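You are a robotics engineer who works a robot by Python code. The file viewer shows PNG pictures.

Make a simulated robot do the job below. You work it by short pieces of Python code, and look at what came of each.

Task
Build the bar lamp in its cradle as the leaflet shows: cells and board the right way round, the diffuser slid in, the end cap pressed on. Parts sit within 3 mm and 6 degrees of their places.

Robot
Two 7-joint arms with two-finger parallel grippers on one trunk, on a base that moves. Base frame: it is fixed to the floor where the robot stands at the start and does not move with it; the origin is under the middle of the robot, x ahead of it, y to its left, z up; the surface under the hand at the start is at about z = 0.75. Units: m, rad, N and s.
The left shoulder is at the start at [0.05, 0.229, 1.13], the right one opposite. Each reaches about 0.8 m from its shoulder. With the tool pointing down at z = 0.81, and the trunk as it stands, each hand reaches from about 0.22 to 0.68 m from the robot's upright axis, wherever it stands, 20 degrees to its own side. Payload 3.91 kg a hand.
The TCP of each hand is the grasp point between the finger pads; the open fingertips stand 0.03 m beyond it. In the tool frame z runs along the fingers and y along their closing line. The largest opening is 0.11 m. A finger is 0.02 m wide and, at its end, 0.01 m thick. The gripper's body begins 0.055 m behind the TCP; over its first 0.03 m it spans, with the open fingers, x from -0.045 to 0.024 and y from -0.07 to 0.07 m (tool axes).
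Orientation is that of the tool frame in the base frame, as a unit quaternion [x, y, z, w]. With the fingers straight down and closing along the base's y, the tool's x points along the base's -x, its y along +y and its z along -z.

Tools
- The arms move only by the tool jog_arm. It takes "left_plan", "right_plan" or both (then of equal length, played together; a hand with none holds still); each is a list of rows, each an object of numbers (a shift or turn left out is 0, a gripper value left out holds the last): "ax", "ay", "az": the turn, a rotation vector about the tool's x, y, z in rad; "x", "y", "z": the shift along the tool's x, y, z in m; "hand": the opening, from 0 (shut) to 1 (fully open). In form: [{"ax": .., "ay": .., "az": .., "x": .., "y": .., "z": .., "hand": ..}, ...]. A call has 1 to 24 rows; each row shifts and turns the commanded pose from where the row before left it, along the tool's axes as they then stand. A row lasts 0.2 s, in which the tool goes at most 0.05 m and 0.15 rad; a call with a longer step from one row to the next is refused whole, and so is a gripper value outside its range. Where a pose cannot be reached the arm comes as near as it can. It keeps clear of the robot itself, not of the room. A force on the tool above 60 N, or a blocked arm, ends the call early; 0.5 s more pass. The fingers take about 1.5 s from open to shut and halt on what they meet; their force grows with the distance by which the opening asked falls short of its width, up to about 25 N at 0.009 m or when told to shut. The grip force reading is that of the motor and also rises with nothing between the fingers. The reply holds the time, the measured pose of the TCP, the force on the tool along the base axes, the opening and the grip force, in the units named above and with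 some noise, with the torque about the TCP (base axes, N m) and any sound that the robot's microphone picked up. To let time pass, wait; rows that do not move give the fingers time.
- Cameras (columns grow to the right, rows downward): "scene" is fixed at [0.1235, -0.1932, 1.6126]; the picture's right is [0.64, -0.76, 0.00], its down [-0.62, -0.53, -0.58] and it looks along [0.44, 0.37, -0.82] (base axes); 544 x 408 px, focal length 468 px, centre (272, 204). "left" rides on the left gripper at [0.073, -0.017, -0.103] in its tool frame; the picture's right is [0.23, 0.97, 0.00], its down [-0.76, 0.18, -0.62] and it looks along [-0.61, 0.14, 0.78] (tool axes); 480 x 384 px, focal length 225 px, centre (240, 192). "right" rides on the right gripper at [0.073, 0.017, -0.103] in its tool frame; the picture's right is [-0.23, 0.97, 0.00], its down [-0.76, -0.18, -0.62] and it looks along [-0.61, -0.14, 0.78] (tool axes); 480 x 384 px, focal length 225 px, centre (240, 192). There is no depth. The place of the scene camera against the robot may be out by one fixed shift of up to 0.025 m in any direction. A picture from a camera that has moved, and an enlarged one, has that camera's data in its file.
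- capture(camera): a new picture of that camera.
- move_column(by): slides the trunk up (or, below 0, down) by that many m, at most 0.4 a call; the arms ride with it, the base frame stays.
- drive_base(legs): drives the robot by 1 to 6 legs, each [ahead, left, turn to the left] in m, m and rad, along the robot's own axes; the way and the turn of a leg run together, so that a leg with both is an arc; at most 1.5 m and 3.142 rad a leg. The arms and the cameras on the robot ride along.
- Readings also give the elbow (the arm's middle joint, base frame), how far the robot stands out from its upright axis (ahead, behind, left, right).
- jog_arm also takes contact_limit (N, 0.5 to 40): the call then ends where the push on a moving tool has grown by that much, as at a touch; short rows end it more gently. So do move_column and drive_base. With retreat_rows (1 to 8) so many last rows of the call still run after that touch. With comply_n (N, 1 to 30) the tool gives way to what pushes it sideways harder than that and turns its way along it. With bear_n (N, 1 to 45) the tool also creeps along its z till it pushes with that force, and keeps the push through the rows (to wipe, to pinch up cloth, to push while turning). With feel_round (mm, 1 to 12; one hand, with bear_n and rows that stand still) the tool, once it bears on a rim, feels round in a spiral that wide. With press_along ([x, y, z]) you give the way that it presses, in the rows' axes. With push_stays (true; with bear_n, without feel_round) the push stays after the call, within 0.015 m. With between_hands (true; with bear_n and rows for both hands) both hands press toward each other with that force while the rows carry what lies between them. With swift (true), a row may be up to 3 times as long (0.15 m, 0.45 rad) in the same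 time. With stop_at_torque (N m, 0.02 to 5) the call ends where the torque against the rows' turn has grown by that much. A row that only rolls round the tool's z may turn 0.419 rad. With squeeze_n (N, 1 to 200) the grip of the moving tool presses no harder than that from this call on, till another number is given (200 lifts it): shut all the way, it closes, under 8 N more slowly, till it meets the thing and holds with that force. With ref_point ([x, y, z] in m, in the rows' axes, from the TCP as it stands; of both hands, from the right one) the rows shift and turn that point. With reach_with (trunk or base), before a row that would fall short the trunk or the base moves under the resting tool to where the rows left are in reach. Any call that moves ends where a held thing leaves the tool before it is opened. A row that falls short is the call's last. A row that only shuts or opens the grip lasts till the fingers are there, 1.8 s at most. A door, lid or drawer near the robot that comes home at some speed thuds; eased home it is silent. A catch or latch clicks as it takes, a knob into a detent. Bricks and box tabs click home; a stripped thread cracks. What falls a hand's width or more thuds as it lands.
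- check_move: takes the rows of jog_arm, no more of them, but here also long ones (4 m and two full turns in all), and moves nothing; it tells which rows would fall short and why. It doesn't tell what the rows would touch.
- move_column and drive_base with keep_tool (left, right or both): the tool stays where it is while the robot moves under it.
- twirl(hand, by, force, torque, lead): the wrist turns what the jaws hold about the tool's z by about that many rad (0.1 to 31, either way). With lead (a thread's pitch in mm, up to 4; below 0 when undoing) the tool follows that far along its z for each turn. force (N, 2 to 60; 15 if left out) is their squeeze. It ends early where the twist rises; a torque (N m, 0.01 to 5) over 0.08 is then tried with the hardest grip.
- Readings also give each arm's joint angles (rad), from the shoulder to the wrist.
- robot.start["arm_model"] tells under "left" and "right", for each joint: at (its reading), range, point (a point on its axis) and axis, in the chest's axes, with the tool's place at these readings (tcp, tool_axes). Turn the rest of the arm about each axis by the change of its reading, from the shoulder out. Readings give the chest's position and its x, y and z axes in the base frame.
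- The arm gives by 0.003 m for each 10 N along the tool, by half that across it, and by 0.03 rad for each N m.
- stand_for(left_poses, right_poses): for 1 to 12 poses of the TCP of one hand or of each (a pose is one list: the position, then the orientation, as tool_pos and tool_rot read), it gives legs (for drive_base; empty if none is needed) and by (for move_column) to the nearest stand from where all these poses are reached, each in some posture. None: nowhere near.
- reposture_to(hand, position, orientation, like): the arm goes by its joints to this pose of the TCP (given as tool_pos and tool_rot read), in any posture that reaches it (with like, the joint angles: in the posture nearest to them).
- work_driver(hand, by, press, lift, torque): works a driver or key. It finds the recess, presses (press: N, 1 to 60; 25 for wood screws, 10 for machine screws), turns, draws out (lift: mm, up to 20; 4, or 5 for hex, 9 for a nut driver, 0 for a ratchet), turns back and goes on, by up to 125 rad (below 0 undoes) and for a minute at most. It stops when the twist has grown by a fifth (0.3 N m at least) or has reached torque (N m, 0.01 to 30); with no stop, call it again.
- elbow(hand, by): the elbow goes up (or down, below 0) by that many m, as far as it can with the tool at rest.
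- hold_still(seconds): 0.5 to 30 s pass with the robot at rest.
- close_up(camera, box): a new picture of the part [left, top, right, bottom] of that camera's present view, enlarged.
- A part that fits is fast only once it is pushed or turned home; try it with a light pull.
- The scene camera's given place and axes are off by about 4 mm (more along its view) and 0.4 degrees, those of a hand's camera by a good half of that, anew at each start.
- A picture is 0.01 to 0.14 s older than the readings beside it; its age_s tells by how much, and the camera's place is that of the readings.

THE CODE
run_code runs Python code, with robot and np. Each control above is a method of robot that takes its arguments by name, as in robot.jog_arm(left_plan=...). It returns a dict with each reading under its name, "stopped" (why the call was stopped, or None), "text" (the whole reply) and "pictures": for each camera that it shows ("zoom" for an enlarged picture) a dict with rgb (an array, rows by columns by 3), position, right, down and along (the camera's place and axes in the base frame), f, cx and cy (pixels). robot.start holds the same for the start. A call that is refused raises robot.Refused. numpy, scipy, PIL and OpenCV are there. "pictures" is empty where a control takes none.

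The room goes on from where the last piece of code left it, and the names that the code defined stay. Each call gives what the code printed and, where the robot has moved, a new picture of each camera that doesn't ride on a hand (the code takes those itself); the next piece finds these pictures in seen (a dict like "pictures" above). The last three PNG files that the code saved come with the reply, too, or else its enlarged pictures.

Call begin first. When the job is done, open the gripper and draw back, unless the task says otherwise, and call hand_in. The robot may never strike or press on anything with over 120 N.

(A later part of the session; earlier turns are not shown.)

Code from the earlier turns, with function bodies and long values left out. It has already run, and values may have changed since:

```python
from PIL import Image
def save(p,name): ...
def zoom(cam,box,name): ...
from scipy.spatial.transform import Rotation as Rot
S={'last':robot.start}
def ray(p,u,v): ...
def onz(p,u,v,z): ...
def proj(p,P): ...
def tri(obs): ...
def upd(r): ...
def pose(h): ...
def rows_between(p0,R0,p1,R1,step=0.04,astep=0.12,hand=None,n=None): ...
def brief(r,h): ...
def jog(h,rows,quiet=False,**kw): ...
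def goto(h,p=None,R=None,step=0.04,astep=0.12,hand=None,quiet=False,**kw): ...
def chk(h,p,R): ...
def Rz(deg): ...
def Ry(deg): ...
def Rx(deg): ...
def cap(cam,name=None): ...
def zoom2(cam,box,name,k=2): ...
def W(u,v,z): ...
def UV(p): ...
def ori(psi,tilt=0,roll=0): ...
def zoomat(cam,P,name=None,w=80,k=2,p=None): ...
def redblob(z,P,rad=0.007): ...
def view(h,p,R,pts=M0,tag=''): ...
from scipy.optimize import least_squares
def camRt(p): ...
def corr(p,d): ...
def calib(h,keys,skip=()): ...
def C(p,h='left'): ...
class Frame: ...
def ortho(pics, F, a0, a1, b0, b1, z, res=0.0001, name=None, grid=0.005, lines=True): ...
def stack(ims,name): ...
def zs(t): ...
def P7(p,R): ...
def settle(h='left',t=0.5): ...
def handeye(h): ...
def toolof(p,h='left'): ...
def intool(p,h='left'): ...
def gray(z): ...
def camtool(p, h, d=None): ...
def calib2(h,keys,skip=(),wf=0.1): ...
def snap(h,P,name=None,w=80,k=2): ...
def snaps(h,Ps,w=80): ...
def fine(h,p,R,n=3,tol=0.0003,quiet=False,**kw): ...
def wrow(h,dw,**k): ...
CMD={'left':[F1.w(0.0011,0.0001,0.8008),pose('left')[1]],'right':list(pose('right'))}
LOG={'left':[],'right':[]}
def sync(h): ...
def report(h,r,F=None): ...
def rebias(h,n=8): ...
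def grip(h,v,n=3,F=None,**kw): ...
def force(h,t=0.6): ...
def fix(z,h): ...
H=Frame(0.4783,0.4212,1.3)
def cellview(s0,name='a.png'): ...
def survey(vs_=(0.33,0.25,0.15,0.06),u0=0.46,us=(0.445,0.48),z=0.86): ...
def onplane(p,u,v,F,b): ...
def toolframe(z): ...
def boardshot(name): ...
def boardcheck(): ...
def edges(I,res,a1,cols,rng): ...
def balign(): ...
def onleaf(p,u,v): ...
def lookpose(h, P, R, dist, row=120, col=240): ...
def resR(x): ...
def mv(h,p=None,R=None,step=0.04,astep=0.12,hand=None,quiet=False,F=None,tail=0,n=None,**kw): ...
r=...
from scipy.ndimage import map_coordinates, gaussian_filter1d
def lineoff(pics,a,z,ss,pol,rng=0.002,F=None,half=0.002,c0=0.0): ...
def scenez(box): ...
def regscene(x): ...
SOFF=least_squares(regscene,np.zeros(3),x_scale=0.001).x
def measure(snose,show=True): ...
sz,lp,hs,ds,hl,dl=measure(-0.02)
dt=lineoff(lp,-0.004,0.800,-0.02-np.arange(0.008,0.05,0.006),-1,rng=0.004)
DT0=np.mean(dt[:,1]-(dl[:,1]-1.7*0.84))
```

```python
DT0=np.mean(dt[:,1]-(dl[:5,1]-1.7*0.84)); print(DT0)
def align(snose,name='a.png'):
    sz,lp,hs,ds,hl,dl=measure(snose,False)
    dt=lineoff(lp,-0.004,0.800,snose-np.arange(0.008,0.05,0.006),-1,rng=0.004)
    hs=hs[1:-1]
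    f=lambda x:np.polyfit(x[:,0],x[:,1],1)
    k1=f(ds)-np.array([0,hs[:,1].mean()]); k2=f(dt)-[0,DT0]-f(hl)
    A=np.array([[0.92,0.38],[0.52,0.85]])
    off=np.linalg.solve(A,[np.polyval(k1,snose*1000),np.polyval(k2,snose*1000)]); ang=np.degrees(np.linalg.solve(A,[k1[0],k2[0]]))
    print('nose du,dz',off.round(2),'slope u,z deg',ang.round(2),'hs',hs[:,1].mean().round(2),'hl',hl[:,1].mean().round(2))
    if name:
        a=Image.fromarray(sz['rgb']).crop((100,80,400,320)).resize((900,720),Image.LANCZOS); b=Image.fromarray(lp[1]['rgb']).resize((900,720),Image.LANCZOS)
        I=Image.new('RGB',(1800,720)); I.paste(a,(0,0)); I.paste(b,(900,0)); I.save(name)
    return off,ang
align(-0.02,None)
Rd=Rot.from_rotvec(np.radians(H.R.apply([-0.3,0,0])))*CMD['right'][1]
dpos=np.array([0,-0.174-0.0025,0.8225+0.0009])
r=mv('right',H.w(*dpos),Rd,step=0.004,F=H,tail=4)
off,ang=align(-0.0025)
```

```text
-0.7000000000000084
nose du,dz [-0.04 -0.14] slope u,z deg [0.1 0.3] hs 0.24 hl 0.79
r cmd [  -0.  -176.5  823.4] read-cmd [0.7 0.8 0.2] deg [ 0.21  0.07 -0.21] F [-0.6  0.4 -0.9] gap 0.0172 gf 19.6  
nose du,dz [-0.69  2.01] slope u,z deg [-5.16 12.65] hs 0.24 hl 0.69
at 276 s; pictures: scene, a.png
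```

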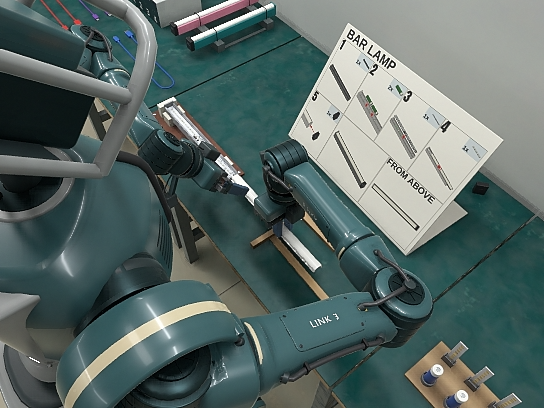

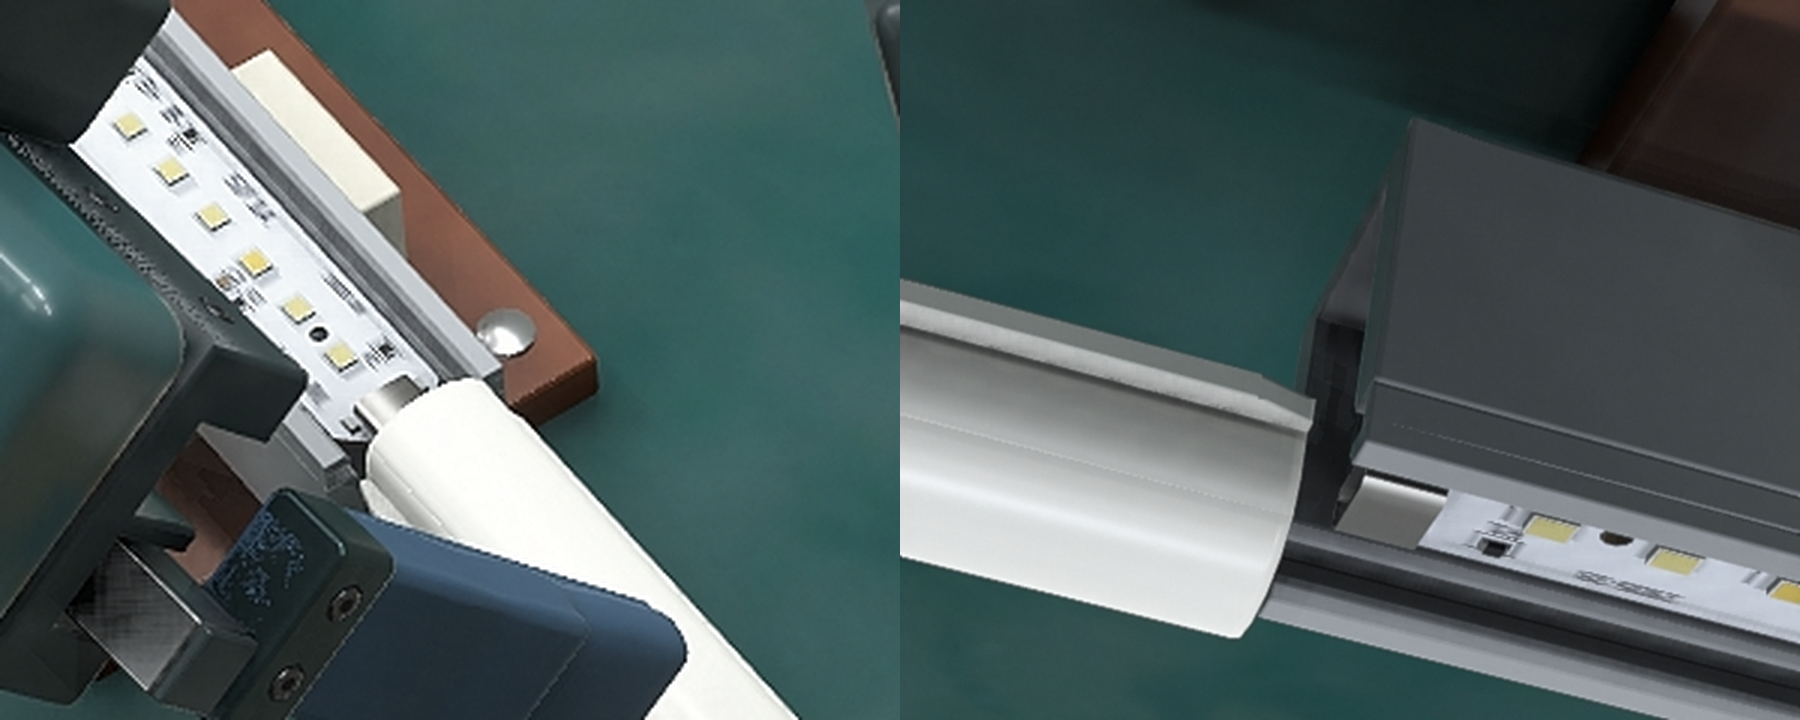

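```python
from scipy.stats import theilslopes
def align(snose,name='a.png',show=False):
    sz,lp,hs,ds,hl,dl=measure(snose,False)
    ss=snose-np.arange(0.007,0.05,0.004)
    dt=lineoff(lp,-0.004,0.800,ss,-1,rng=0.003)
    dl=lineoff(lp,-0.0115,0.7894,ss,1,rng=0.0009,c0=np.median(dt[:,1])/1000-DT0/1000)
    if show:
        for n,x in dict(hs=hs,ds=ds,hl=hl,dt=dt,dl=dl).items(): print(n,x[:,0].round(0),x[:,1].round(2),x[:,2].round(1))
    hs=hs[1:-1]
    def f(x):
        r=theilslopes(x[:,1],x[:,0],method='joint'); return np.array([r[0],r[1]])
    k1=f(ds)-np.array([0,np.median(hs[:,1])]); k2=f(dt)-[0,DT0]-f(hl)
    A=np.array([[0.92,0.38],[0.52,0.85]])
    off=np.linalg.solve(A,[np.polyval(k1,snose*1000),np.polyval(k2,snose*1000)]); ang=np.degrees(np.linalg.solve(A,[k1[0],k2[0]]))
    print('nose du,dz',off.round(2),'slope u,z deg',ang.round(2),'hs',hs[:,1].mean().round(2),'hl',hl[:,1].mean().round(2))
    if name:
        a=Image.fromarray(sz['rgb']).crop((100,80,400,320)).resize((900,720),Image.LANCZOS); b=Image.fromarray(lp[1]['rgb']).resize((900,720),Image.LANCZOS)
        I=Image.new('RGB',(1800,720)); I.paste(a,(0,0)); I.paste(b,(900,0)); I.save(name)
    return off,ang
off,ang=align(-0.003,None,True)
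```

```text
hs [ 4.  8. 12. 16. 20. 24. 28. 32.] [0.12 0.24 0.24 0.24 0.24 0.24 0.24 0.12] [ 5.2  8.1  9.9  9.8 10.2  8.2  9.   2.8]
ds [-11. -17. -23. -29. -35. -41. -47. -53. -59.] [0.36 0.36 0.36 0.32 0.32 0.32 0.32 0.32 0.32] [15.7 14.8 15.2 14.7 14.6 13.7 13.4 14.7 15.1]
hl [ 4. 10. 16. 22. 28. 34. 40. 46.] [0.76 0.72 0.72 0.68 0.68 0.68 0.64 0.64] [10.7 10.8 10.8 10.2 10.2 10.2 10.5 10.7]
dt [-10. -14. -18. -22. -26. -30. -34. -38. -42. -46. -50.] [0.08 0.04 0.04 0.08 0.08 0.08 0.16 0.12 0.16 0.16 0.12] [0.8 0.9 0.9 0.9 1.  1.  1.  1.1 1.1 1.1 1. ]
dl [-10. -14. -18. -22. -26. -30. -34. -38. -42. -46. -50.] [0.84 0.84 0.88 0.92 0.92 0.96 1.   1.04 1.04 1.08 1.08] [5.2 5.7 6.2 6.6 6.7 6.4 6.  5.7 5.5 5.4 5.4]
nose du,dz [ 0.17 -0.14] slope u,z deg [ 0.03 -0.01] hs 0.24 hl 0.69
at 276 s; pictures: 640_zoom.png, 641_zoom.png, 642_zoom.png
```

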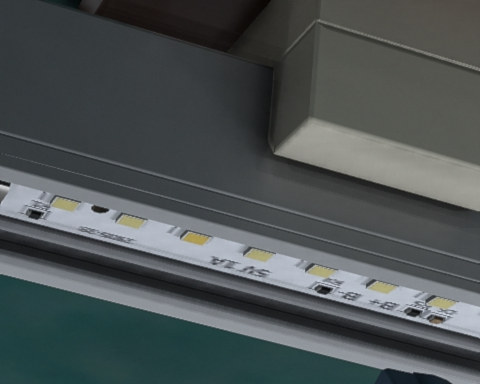

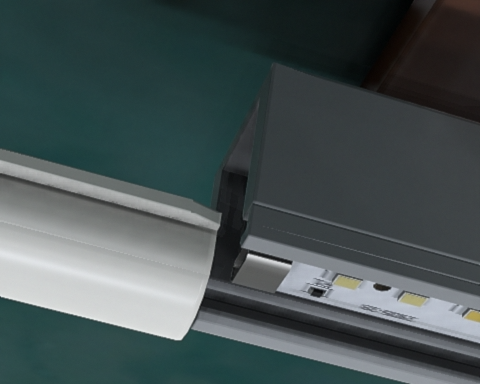

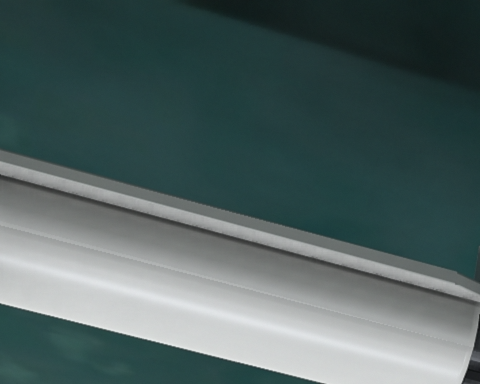

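```python
dpos=dpos+[0,0.008,0]
r=mv('right',H.w(*dpos),n=12,F=H,tail=3,contact_limit=3)
zz=snap('left',H.w(0,0.0,0.789),'a.png',w=80)
zoom2('scene',[195,140,285,208],'b.png')
```

```text
r cmd [  -0.  -168.5  823.4] read-cmd [-0.2  1.   0.2] deg [ 0.21  0.07 -0.21] F [0.1 0.5 0.1] gap 0.0172 gf 20.3
at 279 s; pictures: scene, a.png, b.png
```

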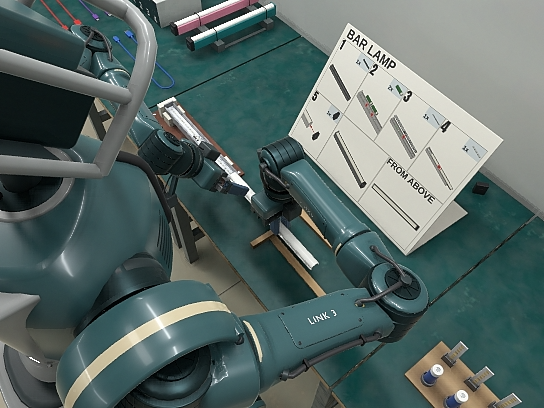

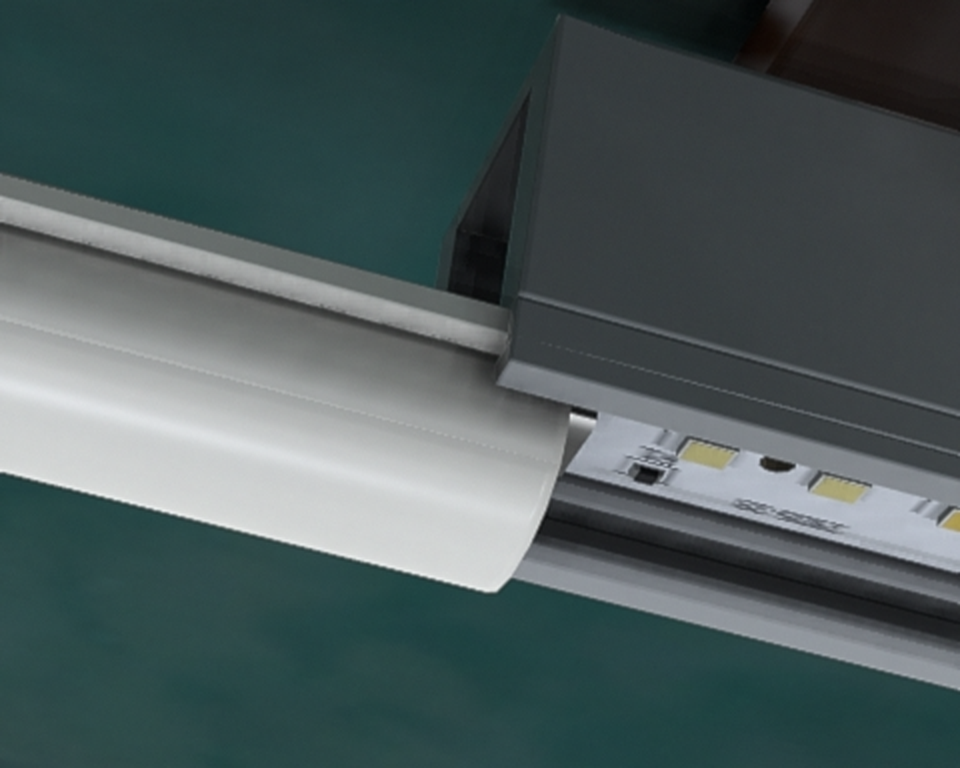

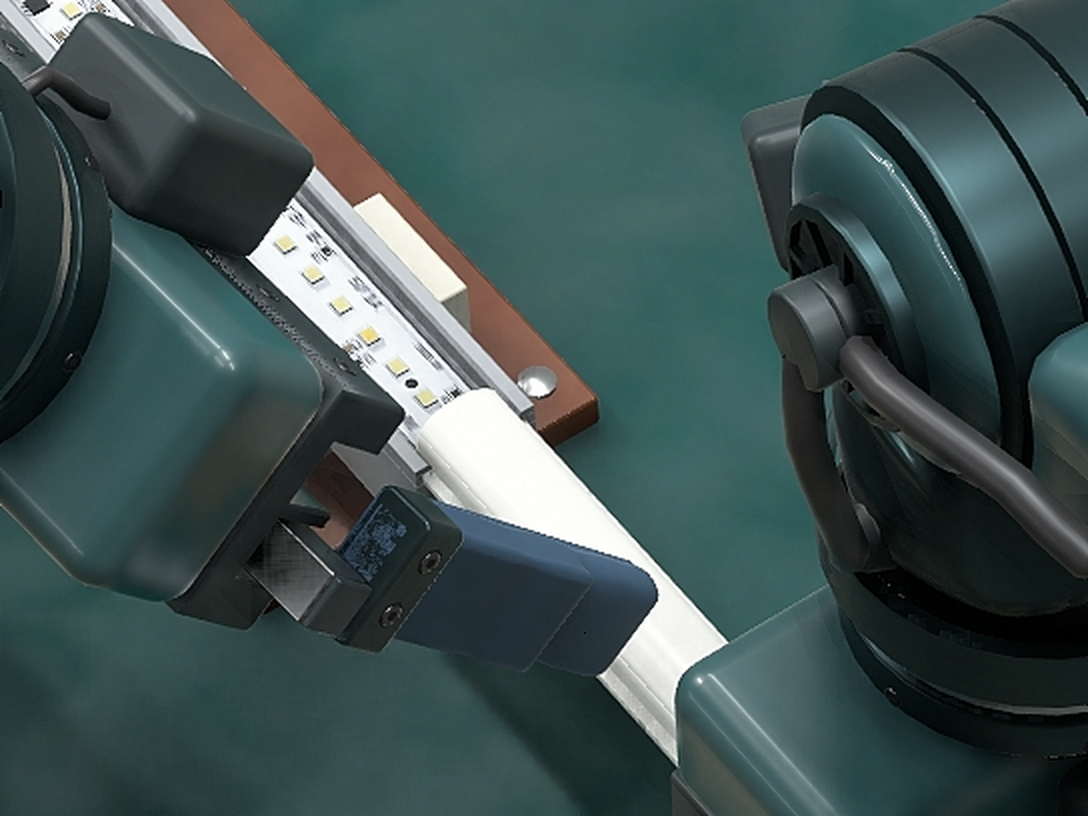

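```python
dpos=dpos+[0,0.025,0]
r=mv('right',H.w(*dpos),n=12,F=H,tail=3,contact_limit=4)
if not r['bad']:
    mv('left',W(0.445,0.43,0.865),ori(5,20),step=0.02)
    mv('left',W(0.45,0.52,0.91),ori(5,0),step=0.03)
    mv('left',W(0.45,0.66,0.93),ori(5,0),step=0.03)
    for i in range(2):
        dpos=dpos+[0,0.035,-0.0002]
        r=mv('right',H.w(*dpos),n=12,F=H,tail=3,contact_limit=5)
        if r['bad']: break
zoom2('scene',[175,125,265,193],'b.png')
```

```text
r cmd [  -0.  -143.5  823.4] read-cmd [-0.5  0.   1.3] deg [ 0.21  0.07 -0.21] F [ 1.1  0.9 -0.7] gap 0.0172 gf 19.4  
l cmd [445. 430. 865.] read-cmd [ 2.1 -1.   1.6] deg [-0.07  0.01  0.14] F [-0.6  0.6 -1.1] gap 0.11 gf 0.1  
l cmd [450. 520. 910.] read-cmd [ 0.6  0.1 -1.5] deg [-0.4   0.28  0.05] F [-0.7  0.1  0.6] gap 0.11 gf 0.1  
l cmd [450. 660. 930.] read-cmd [-0.3  0.8 -2.4] deg [-0.09 -0.13  0.05] F [ 1.2 -0.7 -0.4] gap 0.11 gf 0.0  
r cmd [  -0.  -108.5  823.2] read-cmd [-0.3 -0.4  0.4] deg [ 0.21  0.07 -0.21] F [-0.1  0.8 -0.5] gap 0.0172 gf 19.9  
r cmd [ -0.  -73.5 823. ] read-cmd [ 1.7 -0.5  0.4] deg [ 0.12  0.14 -0.21] F [-0.   0.1 -0.3] gap 0.0172 gf 20.0
at 293 s; pictures: scene, b.png
```

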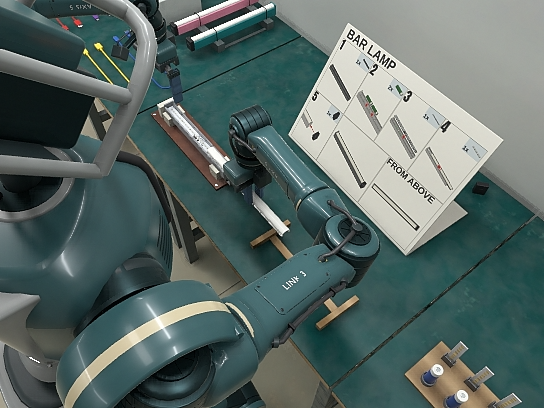

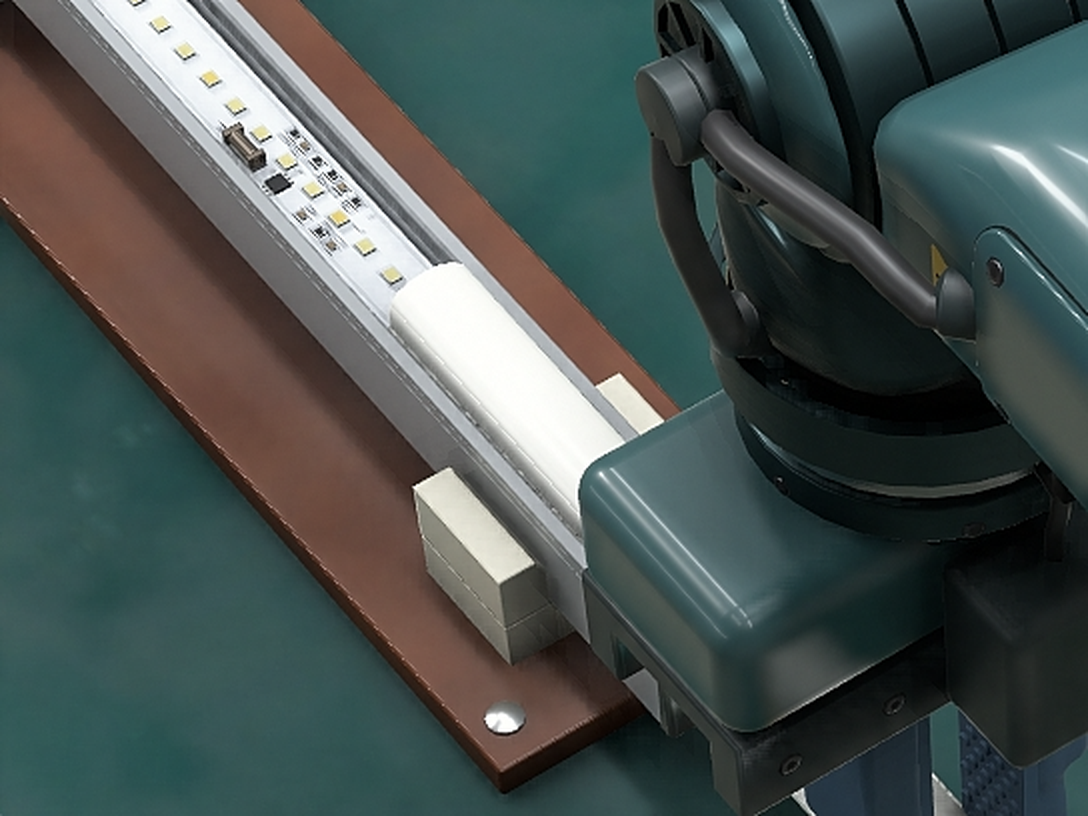

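```python
for d in (0.03,0.0255):
    dpos=dpos+[0,d,-0.0001]
    r=mv('right',H.w(*dpos),n=12,F=H,tail=3,contact_limit=5)
    if r['bad']: break
ps=snaps('right',[H.w(0,s_,0.79) for s_ in (0.04,0.01,-0.02)])
ortho(ps,H,-0.025,0.025,-0.05,0.06,0.7934,name='a.png')
if not r['bad']:
    grip('right',0.3,n=4,F=H)
    mv('right',H.w(0,-0.02,0.85),step=0.008,F=H)
    mv('right',H.w(0,-0.16,0.85),ori(-88.7),step=0.03,F=H)
    r=grip('right',0.0,n=3,F=H,squeeze_n=200)
    ps=snaps('right',[H.w(0,s_,0.79) for s_ in (-0.1,-0.13)])
    ortho(ps,H,-0.025,0.025,-0.16,-0.08,0.7911,name='b.png')
```

```text
r cmd [  0.  -43.5 822.9] read-cmd [1.  0.2 0.6] deg [ 0.21  0.07 -0.21] F [ 0.  -0.6 -0.4] gap 0.0172 gf 19.6  
r cmd [  0.  -18.  822.8] read-cmd [ 1.6 -1.   1.3] deg [ 0.14 -0.02 -0.05] F [-0.5 -4.7  0.1] gap 0.0172 gf 19.9  
r cmd [  0.  -18.  822.8] read-cmd [ 1.6 -1.2  1.3] deg [ 0.12  0.14 -0.21] F [-0.3 -0.4  0.6] gap 0.0333 gf 0.1  
r cmd [  0. -20. 850.] read-cmd [ 0.3 -0.3 -0.6] deg [ 0.28  0.16 -0.21] F [-0.  -0.7 -0.5] gap 0.0333 gf 0.1  
r cmd [   0. -160.  850.] read-cmd [-0.3 -0.3 -0.7] deg [ 0.09 -0.07 -0.12] F [ 0.2 -0.5 -0.6] gap 0.0333 gf 0.0  
r cmd [   0. -160.  850.] read-cmd [-0.4  0.8  1.2] deg [ 0.    0.   -0.21] F [-0.7  1.   0.4] gap 0.0 gf 17.3
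at 306 s; pictures: scene, a.png, b.png
```

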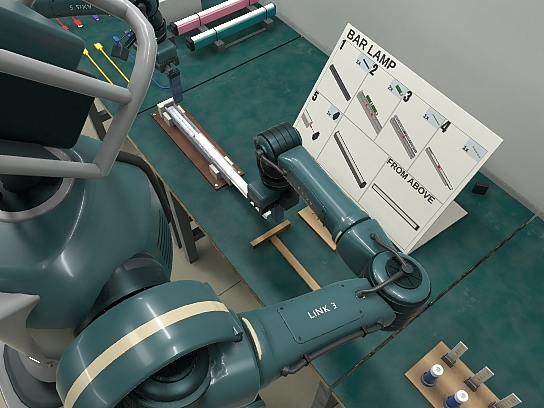

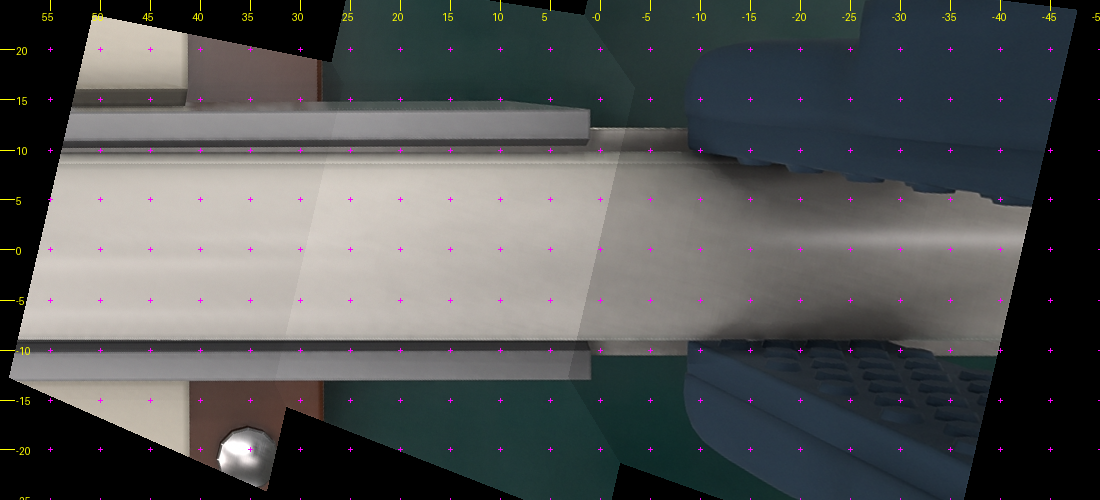

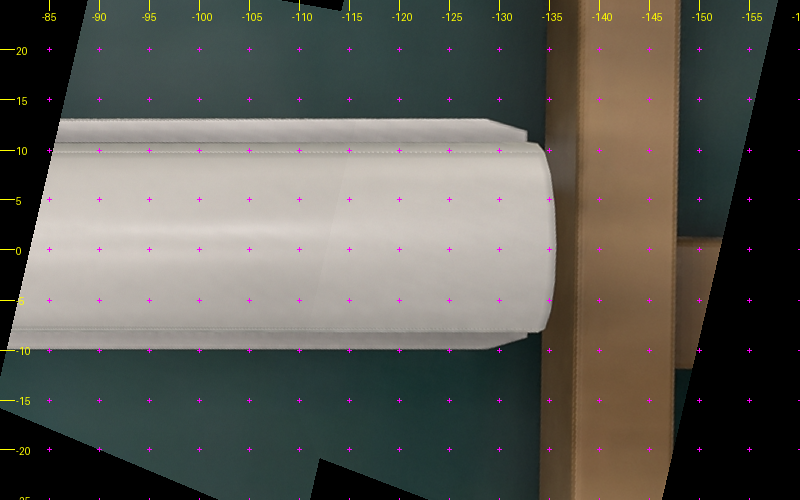

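```python
zoom2('scene',[160,110,250,178],'b.png')
mv('left',W(0.47,0.62,0.90),ori(90),quiet=True)
mv('left',W(0.47,0.60,0.90),ori(180),quiet=True)
mv('left',H.w(0.012,0.165,0.85),ori(271.3,20),tail=3,F=H)
zn=snap('left',H.w(0,0.157,0.79),'a.png',w=80)
```

```text
l cmd [ 12. 165. 850.] read-cmd [ 0.   1.3 -0.6] deg [-0.3  -0.27  0.12] F [-0.1  0.1 -0.1] gap 0.11 gf 0.1
at 316 s; pictures: scene, b.png, a.png
```

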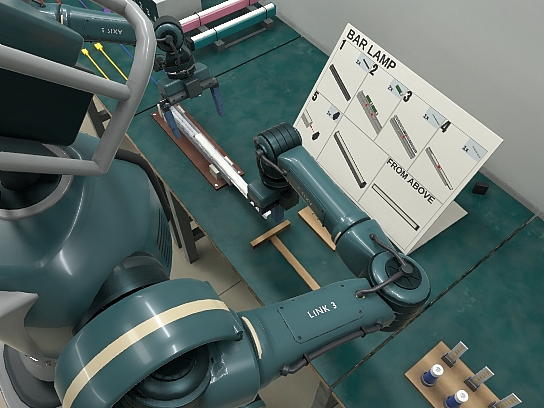

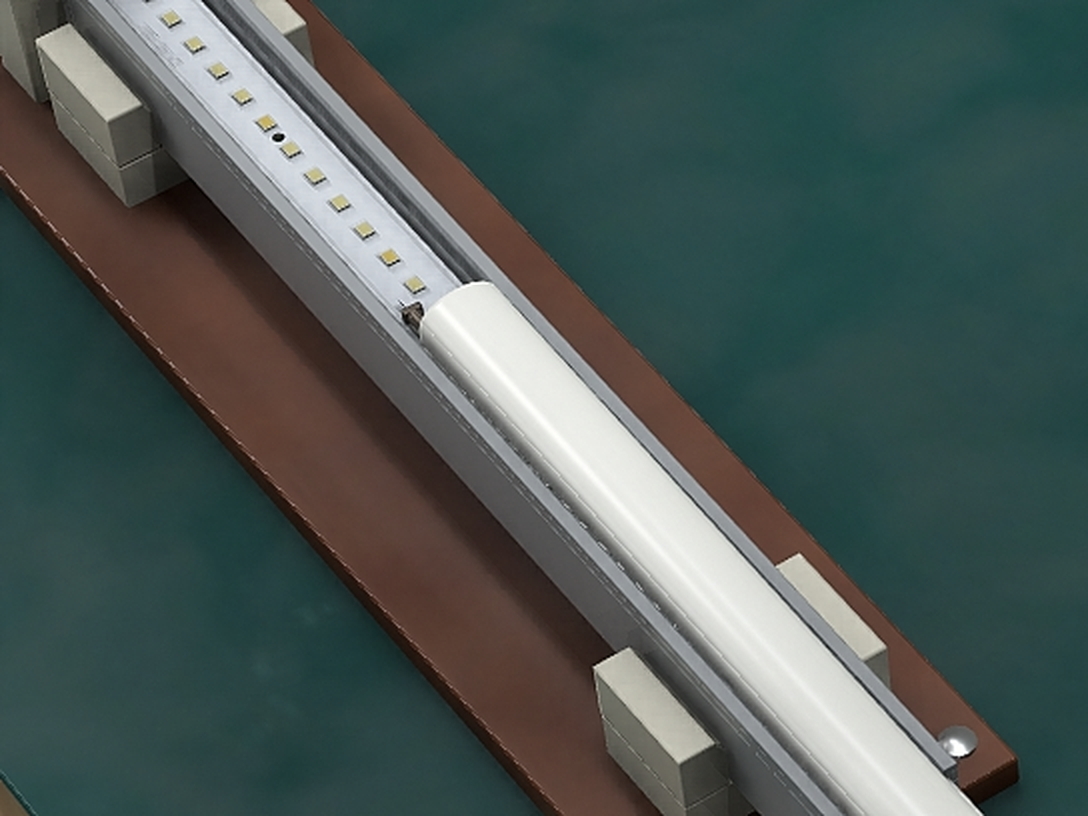

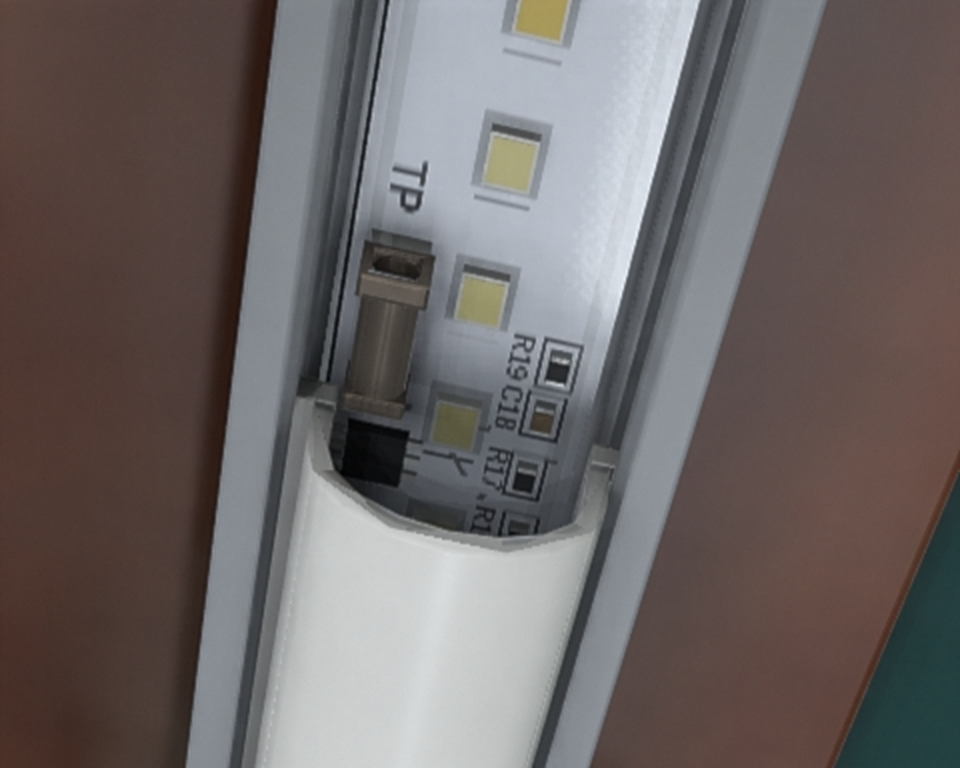

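```python
assert S['last']['right_finger_gap']<0.002
mv('right',H.w(0.001,-0.150,0.83),step=0.01,F=H)
mv('right',H.w(0.001,-0.147,0.818),step=0.005,F=H,tail=4)
for s_ in (-0.1435,-0.142,-0.1405,-0.139,-0.137):
    r=mv('right',H.w(0.001,s_,0.818),F=H,tail=5)
    if H.R.inv().apply(r['right_wrist_force'])[1]<-3: break
zn=snap('left',H.w(0,0.157,0.79),'a.png',w=80)
zt_=snap('right',H.w(0,-0.13,0.79),'b.png',w=100)
```

```text
r cmd [   1. -150.  830.] read-cmd [-0.2 -0.9  0.4] deg [ 0.    0.   -0.21] F [-0.4  0.4 -0.5] gap 0.0 gf 17.4  
r cmd [   1. -147.  818.] read-cmd [-0.1 -0.3  1.2] deg [ 0.09 -0.07 -0.21] F [-0.6  0.3  0.3] gap 0.0 gf 17.8  
r cmd [   1.  -143.5  818. ] read-cmd [-0.2 -0.1 -0.6] deg [ 0.02 -0.16 -0.21] F [-0.1  0.9  0.3] gap 0.0 gf 17.0  
r cmd [   1. -142.  818.] read-cmd [-0.  -0.6  0.4] deg [ 0.02 -0.16 -0.21] F [ 0.7  0.9 -0.8] gap 0.0 gf 17.0  
r cmd [   1.  -140.5  818. ] read-cmd [-0.3 -0.6  0.9] deg [-0.07 -0.09 -0.21] F [ 0.  -2.5  0.6] gap 0.0 gf 17.6  
r cmd [   1. -139.  818.] read-cmd [-0.2 -1.8  0.6] deg [-0.32 -0.04 -0.21] F [-0.6 -5.1  0.3] gap 0.0 gf 17.0
at 324 s; pictures: scene, a.png, b.png
```

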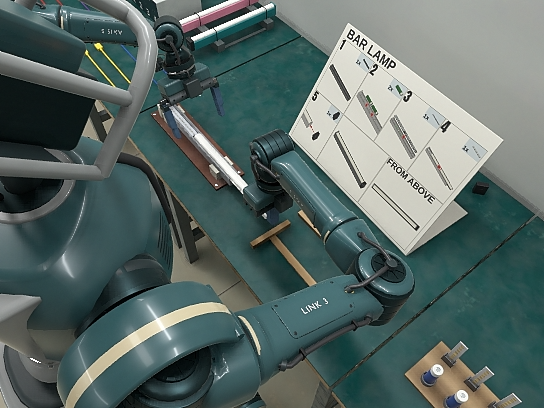

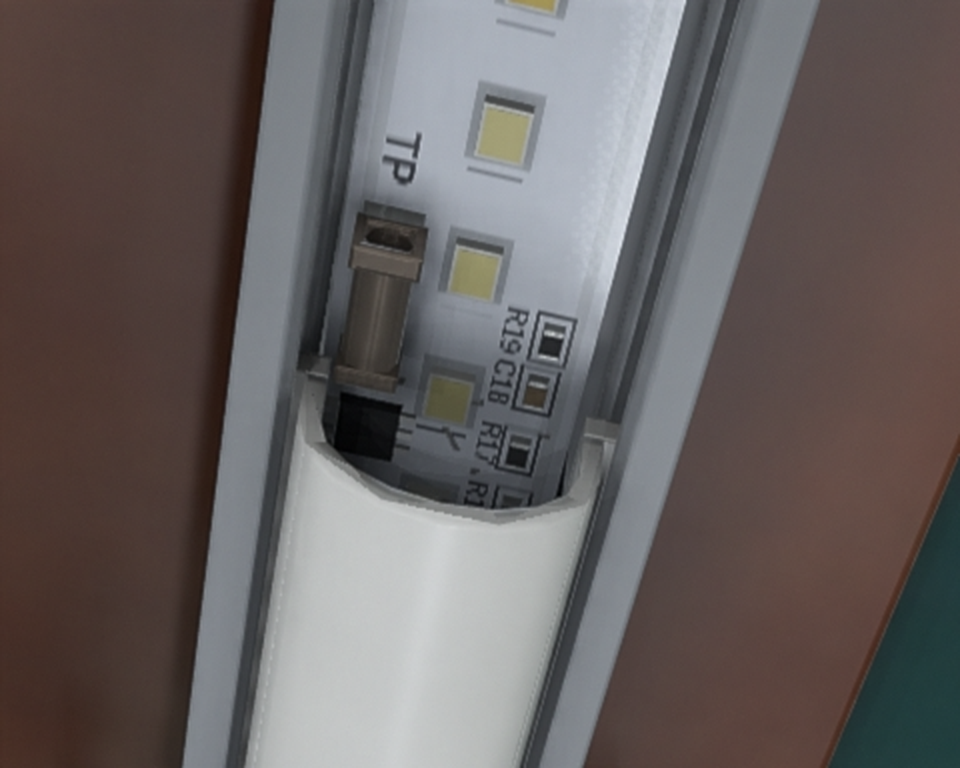

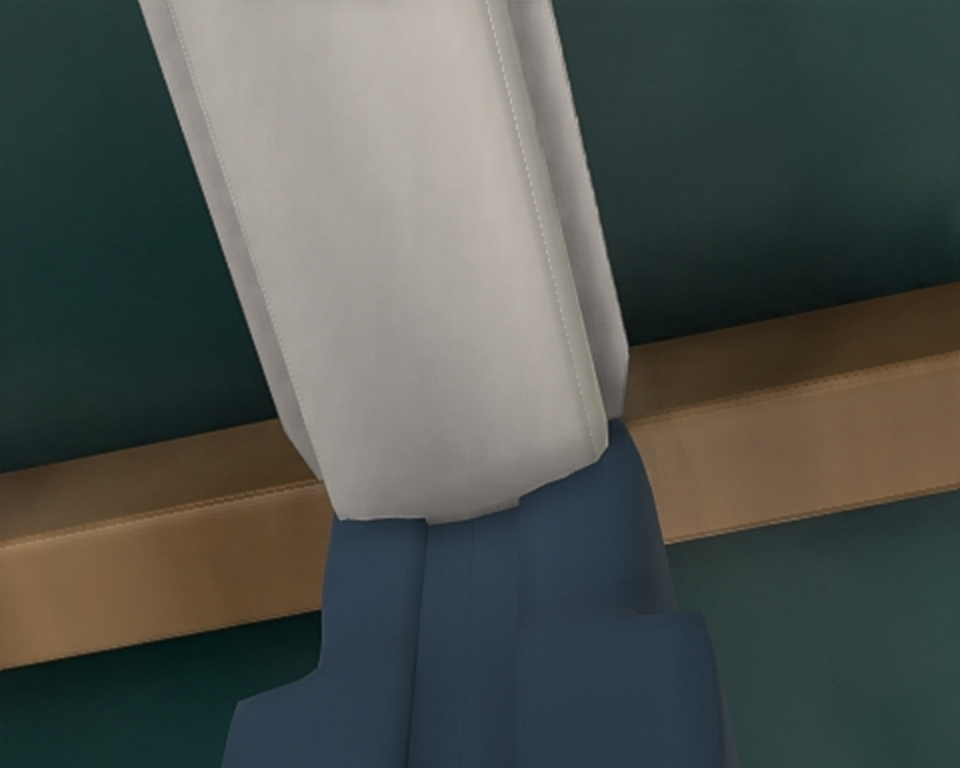

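```python
zn_push=zn
mv('right',H.w(0.001,-0.148,0.818),step=0.003,F=H,tail=3)
zn=snap('left',H.w(0,0.157,0.79),None,w=80)
def row3(p):
    ims=[ortho([p],H,-0.016,0.016,0.145,0.175,zz,res=0.00006,grid=0.002,lines=False) for zz in (0.7872,0.7906,0.7934)]
    I=Image.new('RGB',(sum(i.width for i in ims),ims[0].height)); x=0
    for i in ims: I.paste(i,(x,0)); x+=i.width
    return I
stack([row3(zn_push),row3(zn)],'a.png'); print(H.l(zn['position']))
zoom2('scene',[140,85,230,153],'b.png')
```

```text
r cmd [   1. -148.  818.] read-cmd [-0.6  0.2 -0.8] deg [ 0.16  0.02 -0.12] F [0.3 0.3 0.1] gap 0.0 gf 17.8  
[-0.0049  0.2688  0.9203]
at 325 s; pictures: scene, a.png, b.png
```

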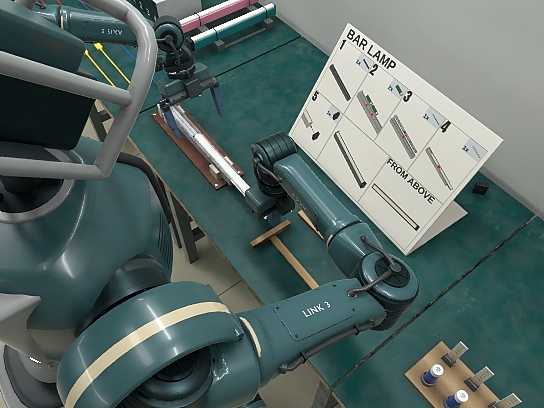

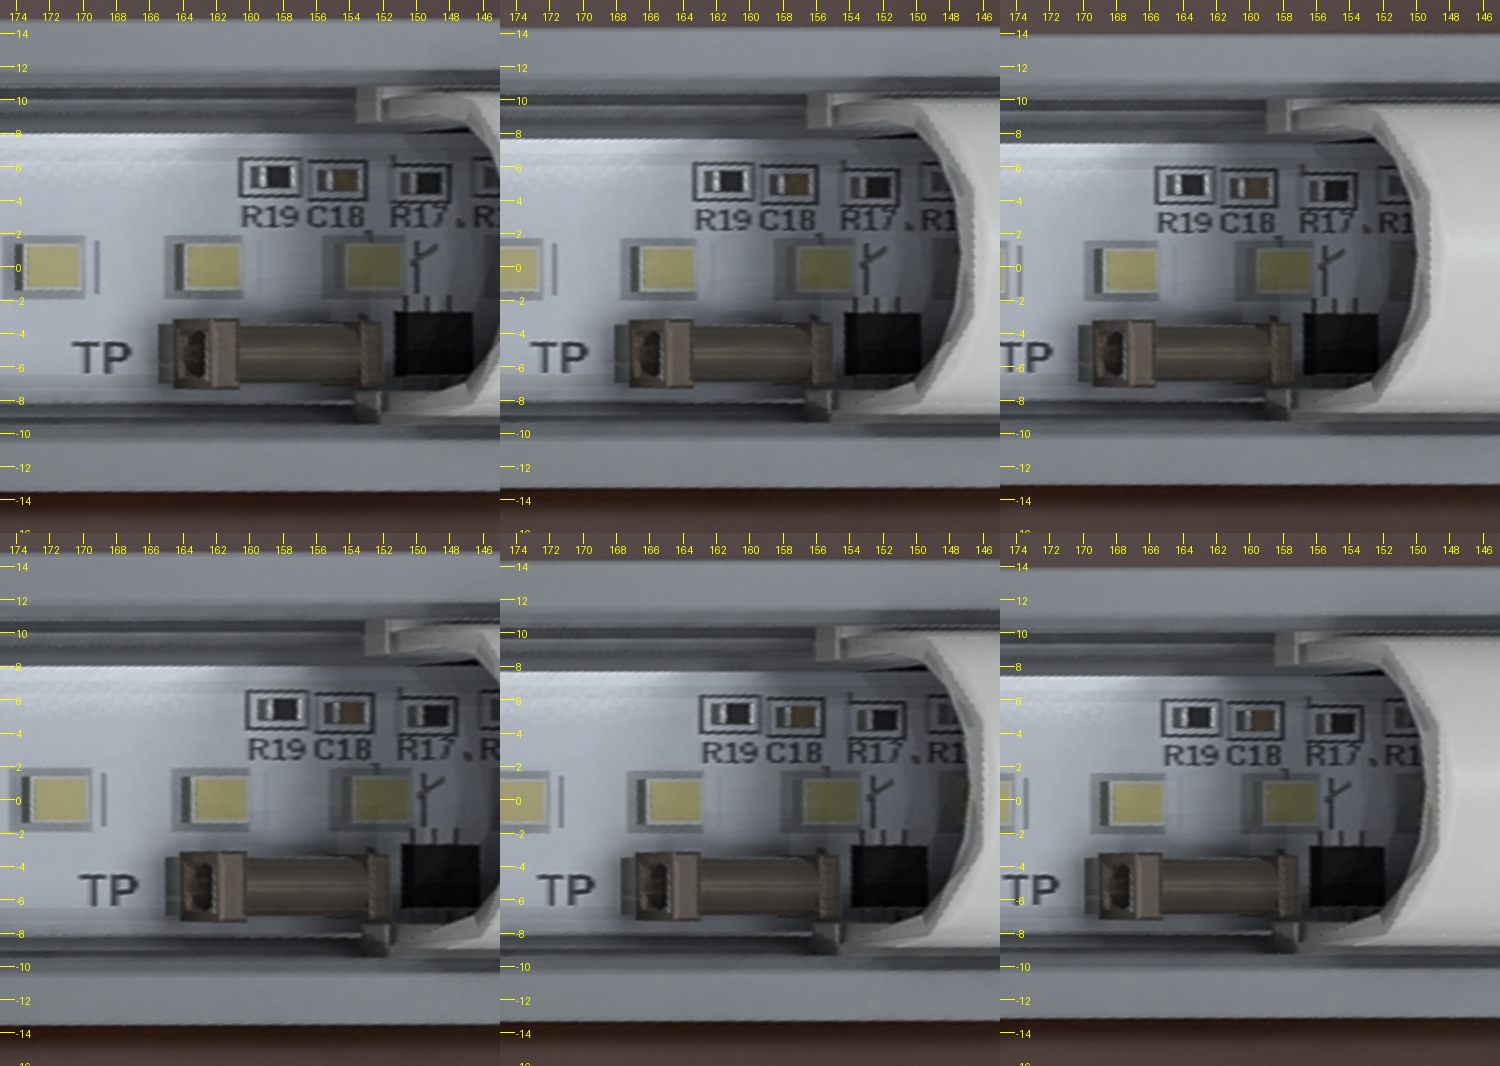

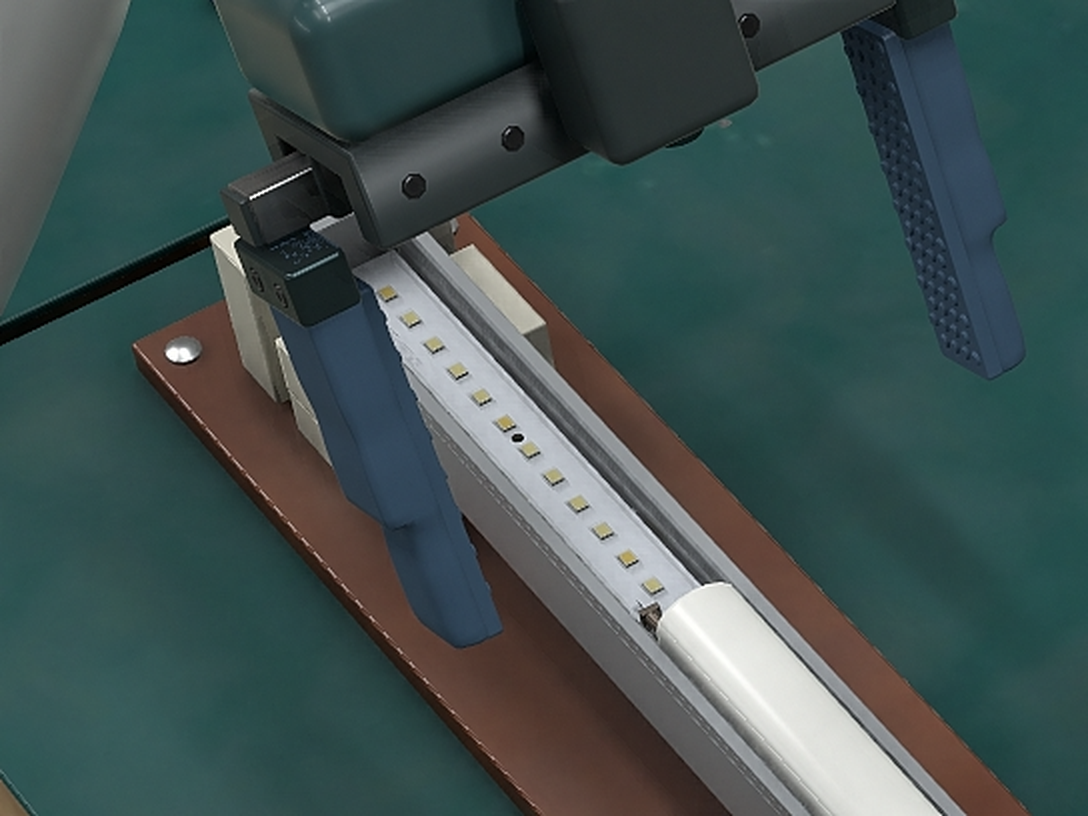

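```python
mv('right',H.w(0.001,-0.148,0.845),step=0.01,F=H,hand=0.25)
r=mv('right',H.w(0.0012,-0.112,0.845),step=0.02,F=H,tail=3)
assert r['right_finger_gap']>0.025
r=mv('right',H.w(0.0012,-0.112,0.8232),step=0.005,F=H,tail=4)
ps=snaps('right',[H.w(0,s_,0.79) for s_ in (-0.05,-0.08,-0.11)])
ortho(ps,H,-0.025,0.025,-0.14,-0.03,0.7906,name='a.png'); print(H.l(ps[0]['tool'][0]))
```

```text
r cmd [   1. -148.  845.] read-cmd [-0.2 -0.7  0.3] deg [ 0.    0.   -0.21] F [ 0.4  1.1 -0.1] gap 0.0279 gf 0.0  
r cmd [   1.2 -112.   845. ] read-cmd [ 1.4 -1.3  0.6] deg [-0.09  0.07 -0.21] F [0.5 0.  0. ] gap 0.0279 gf 0.0  
r cmd [   1.2 -112.   823.2] read-cmd [ 1.1 -0.7 -0.2] deg [ 0.    0.   -0.21] F [-0.6 -1.   0.5] gap 0.0279 gf 0.1  
[ 0.0014 -0.1123  0.823 ]
at 329 s; pictures: scene, a.png
```

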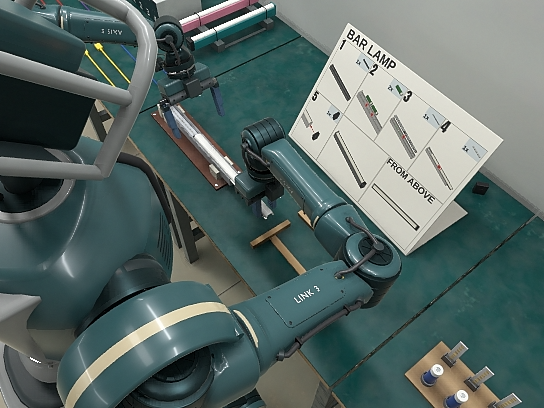

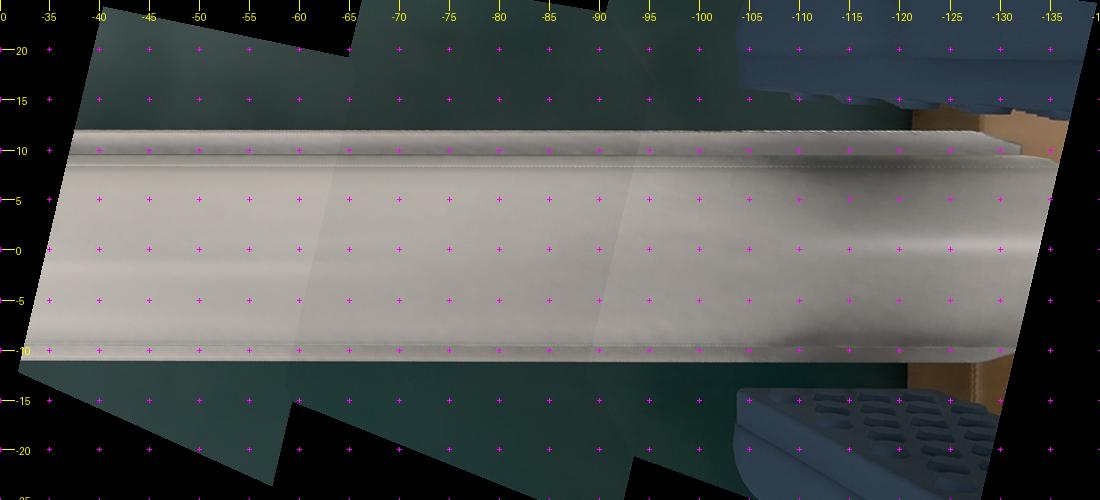

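```python
r=grip('right',0.0,n=5,squeeze_n=12,F=H)
mv('right',H.w(0.0012,-0.116,0.8230),n=3,F=H,tail=3)
def nosecheck(name='a.png'):
    z=snap('left',H.w(0,0.155,0.79),None,w=80); return z
n0=nosecheck()
mv('right',H.w(0.0016,-0.116,0.8230),Rz(0.55)*CMD['right'][1],n=2,F=H,tail=4)
n1=nosecheck()
stack([row3(n0),row3(n1)],'a.png')
```

```text
r cmd [   1.2 -112.   823.2] read-cmd [ 1.  -0.2 -0.8] deg [ 0.    0.   -0.21] F [-0.6 -0.2  0.4] gap 0.0176 gf 11.3  
r cmd [   1.2 -116.   823. ] read-cmd [ 0.2 -0.3  0.6] deg [ 0.    0.   -0.21] F [-0.3  0.1  0.3] gap 0.0176 gf 11.7  
r cmd [   1.6 -116.   823. ] read-cmd [-0.1 -0.3  0.6] deg [ 0.09 -0.07 -0.28] F [0.2 0.1 0.4] gap 0.0176 gf 12.5
at 333 s; pictures: scene, a.png
```

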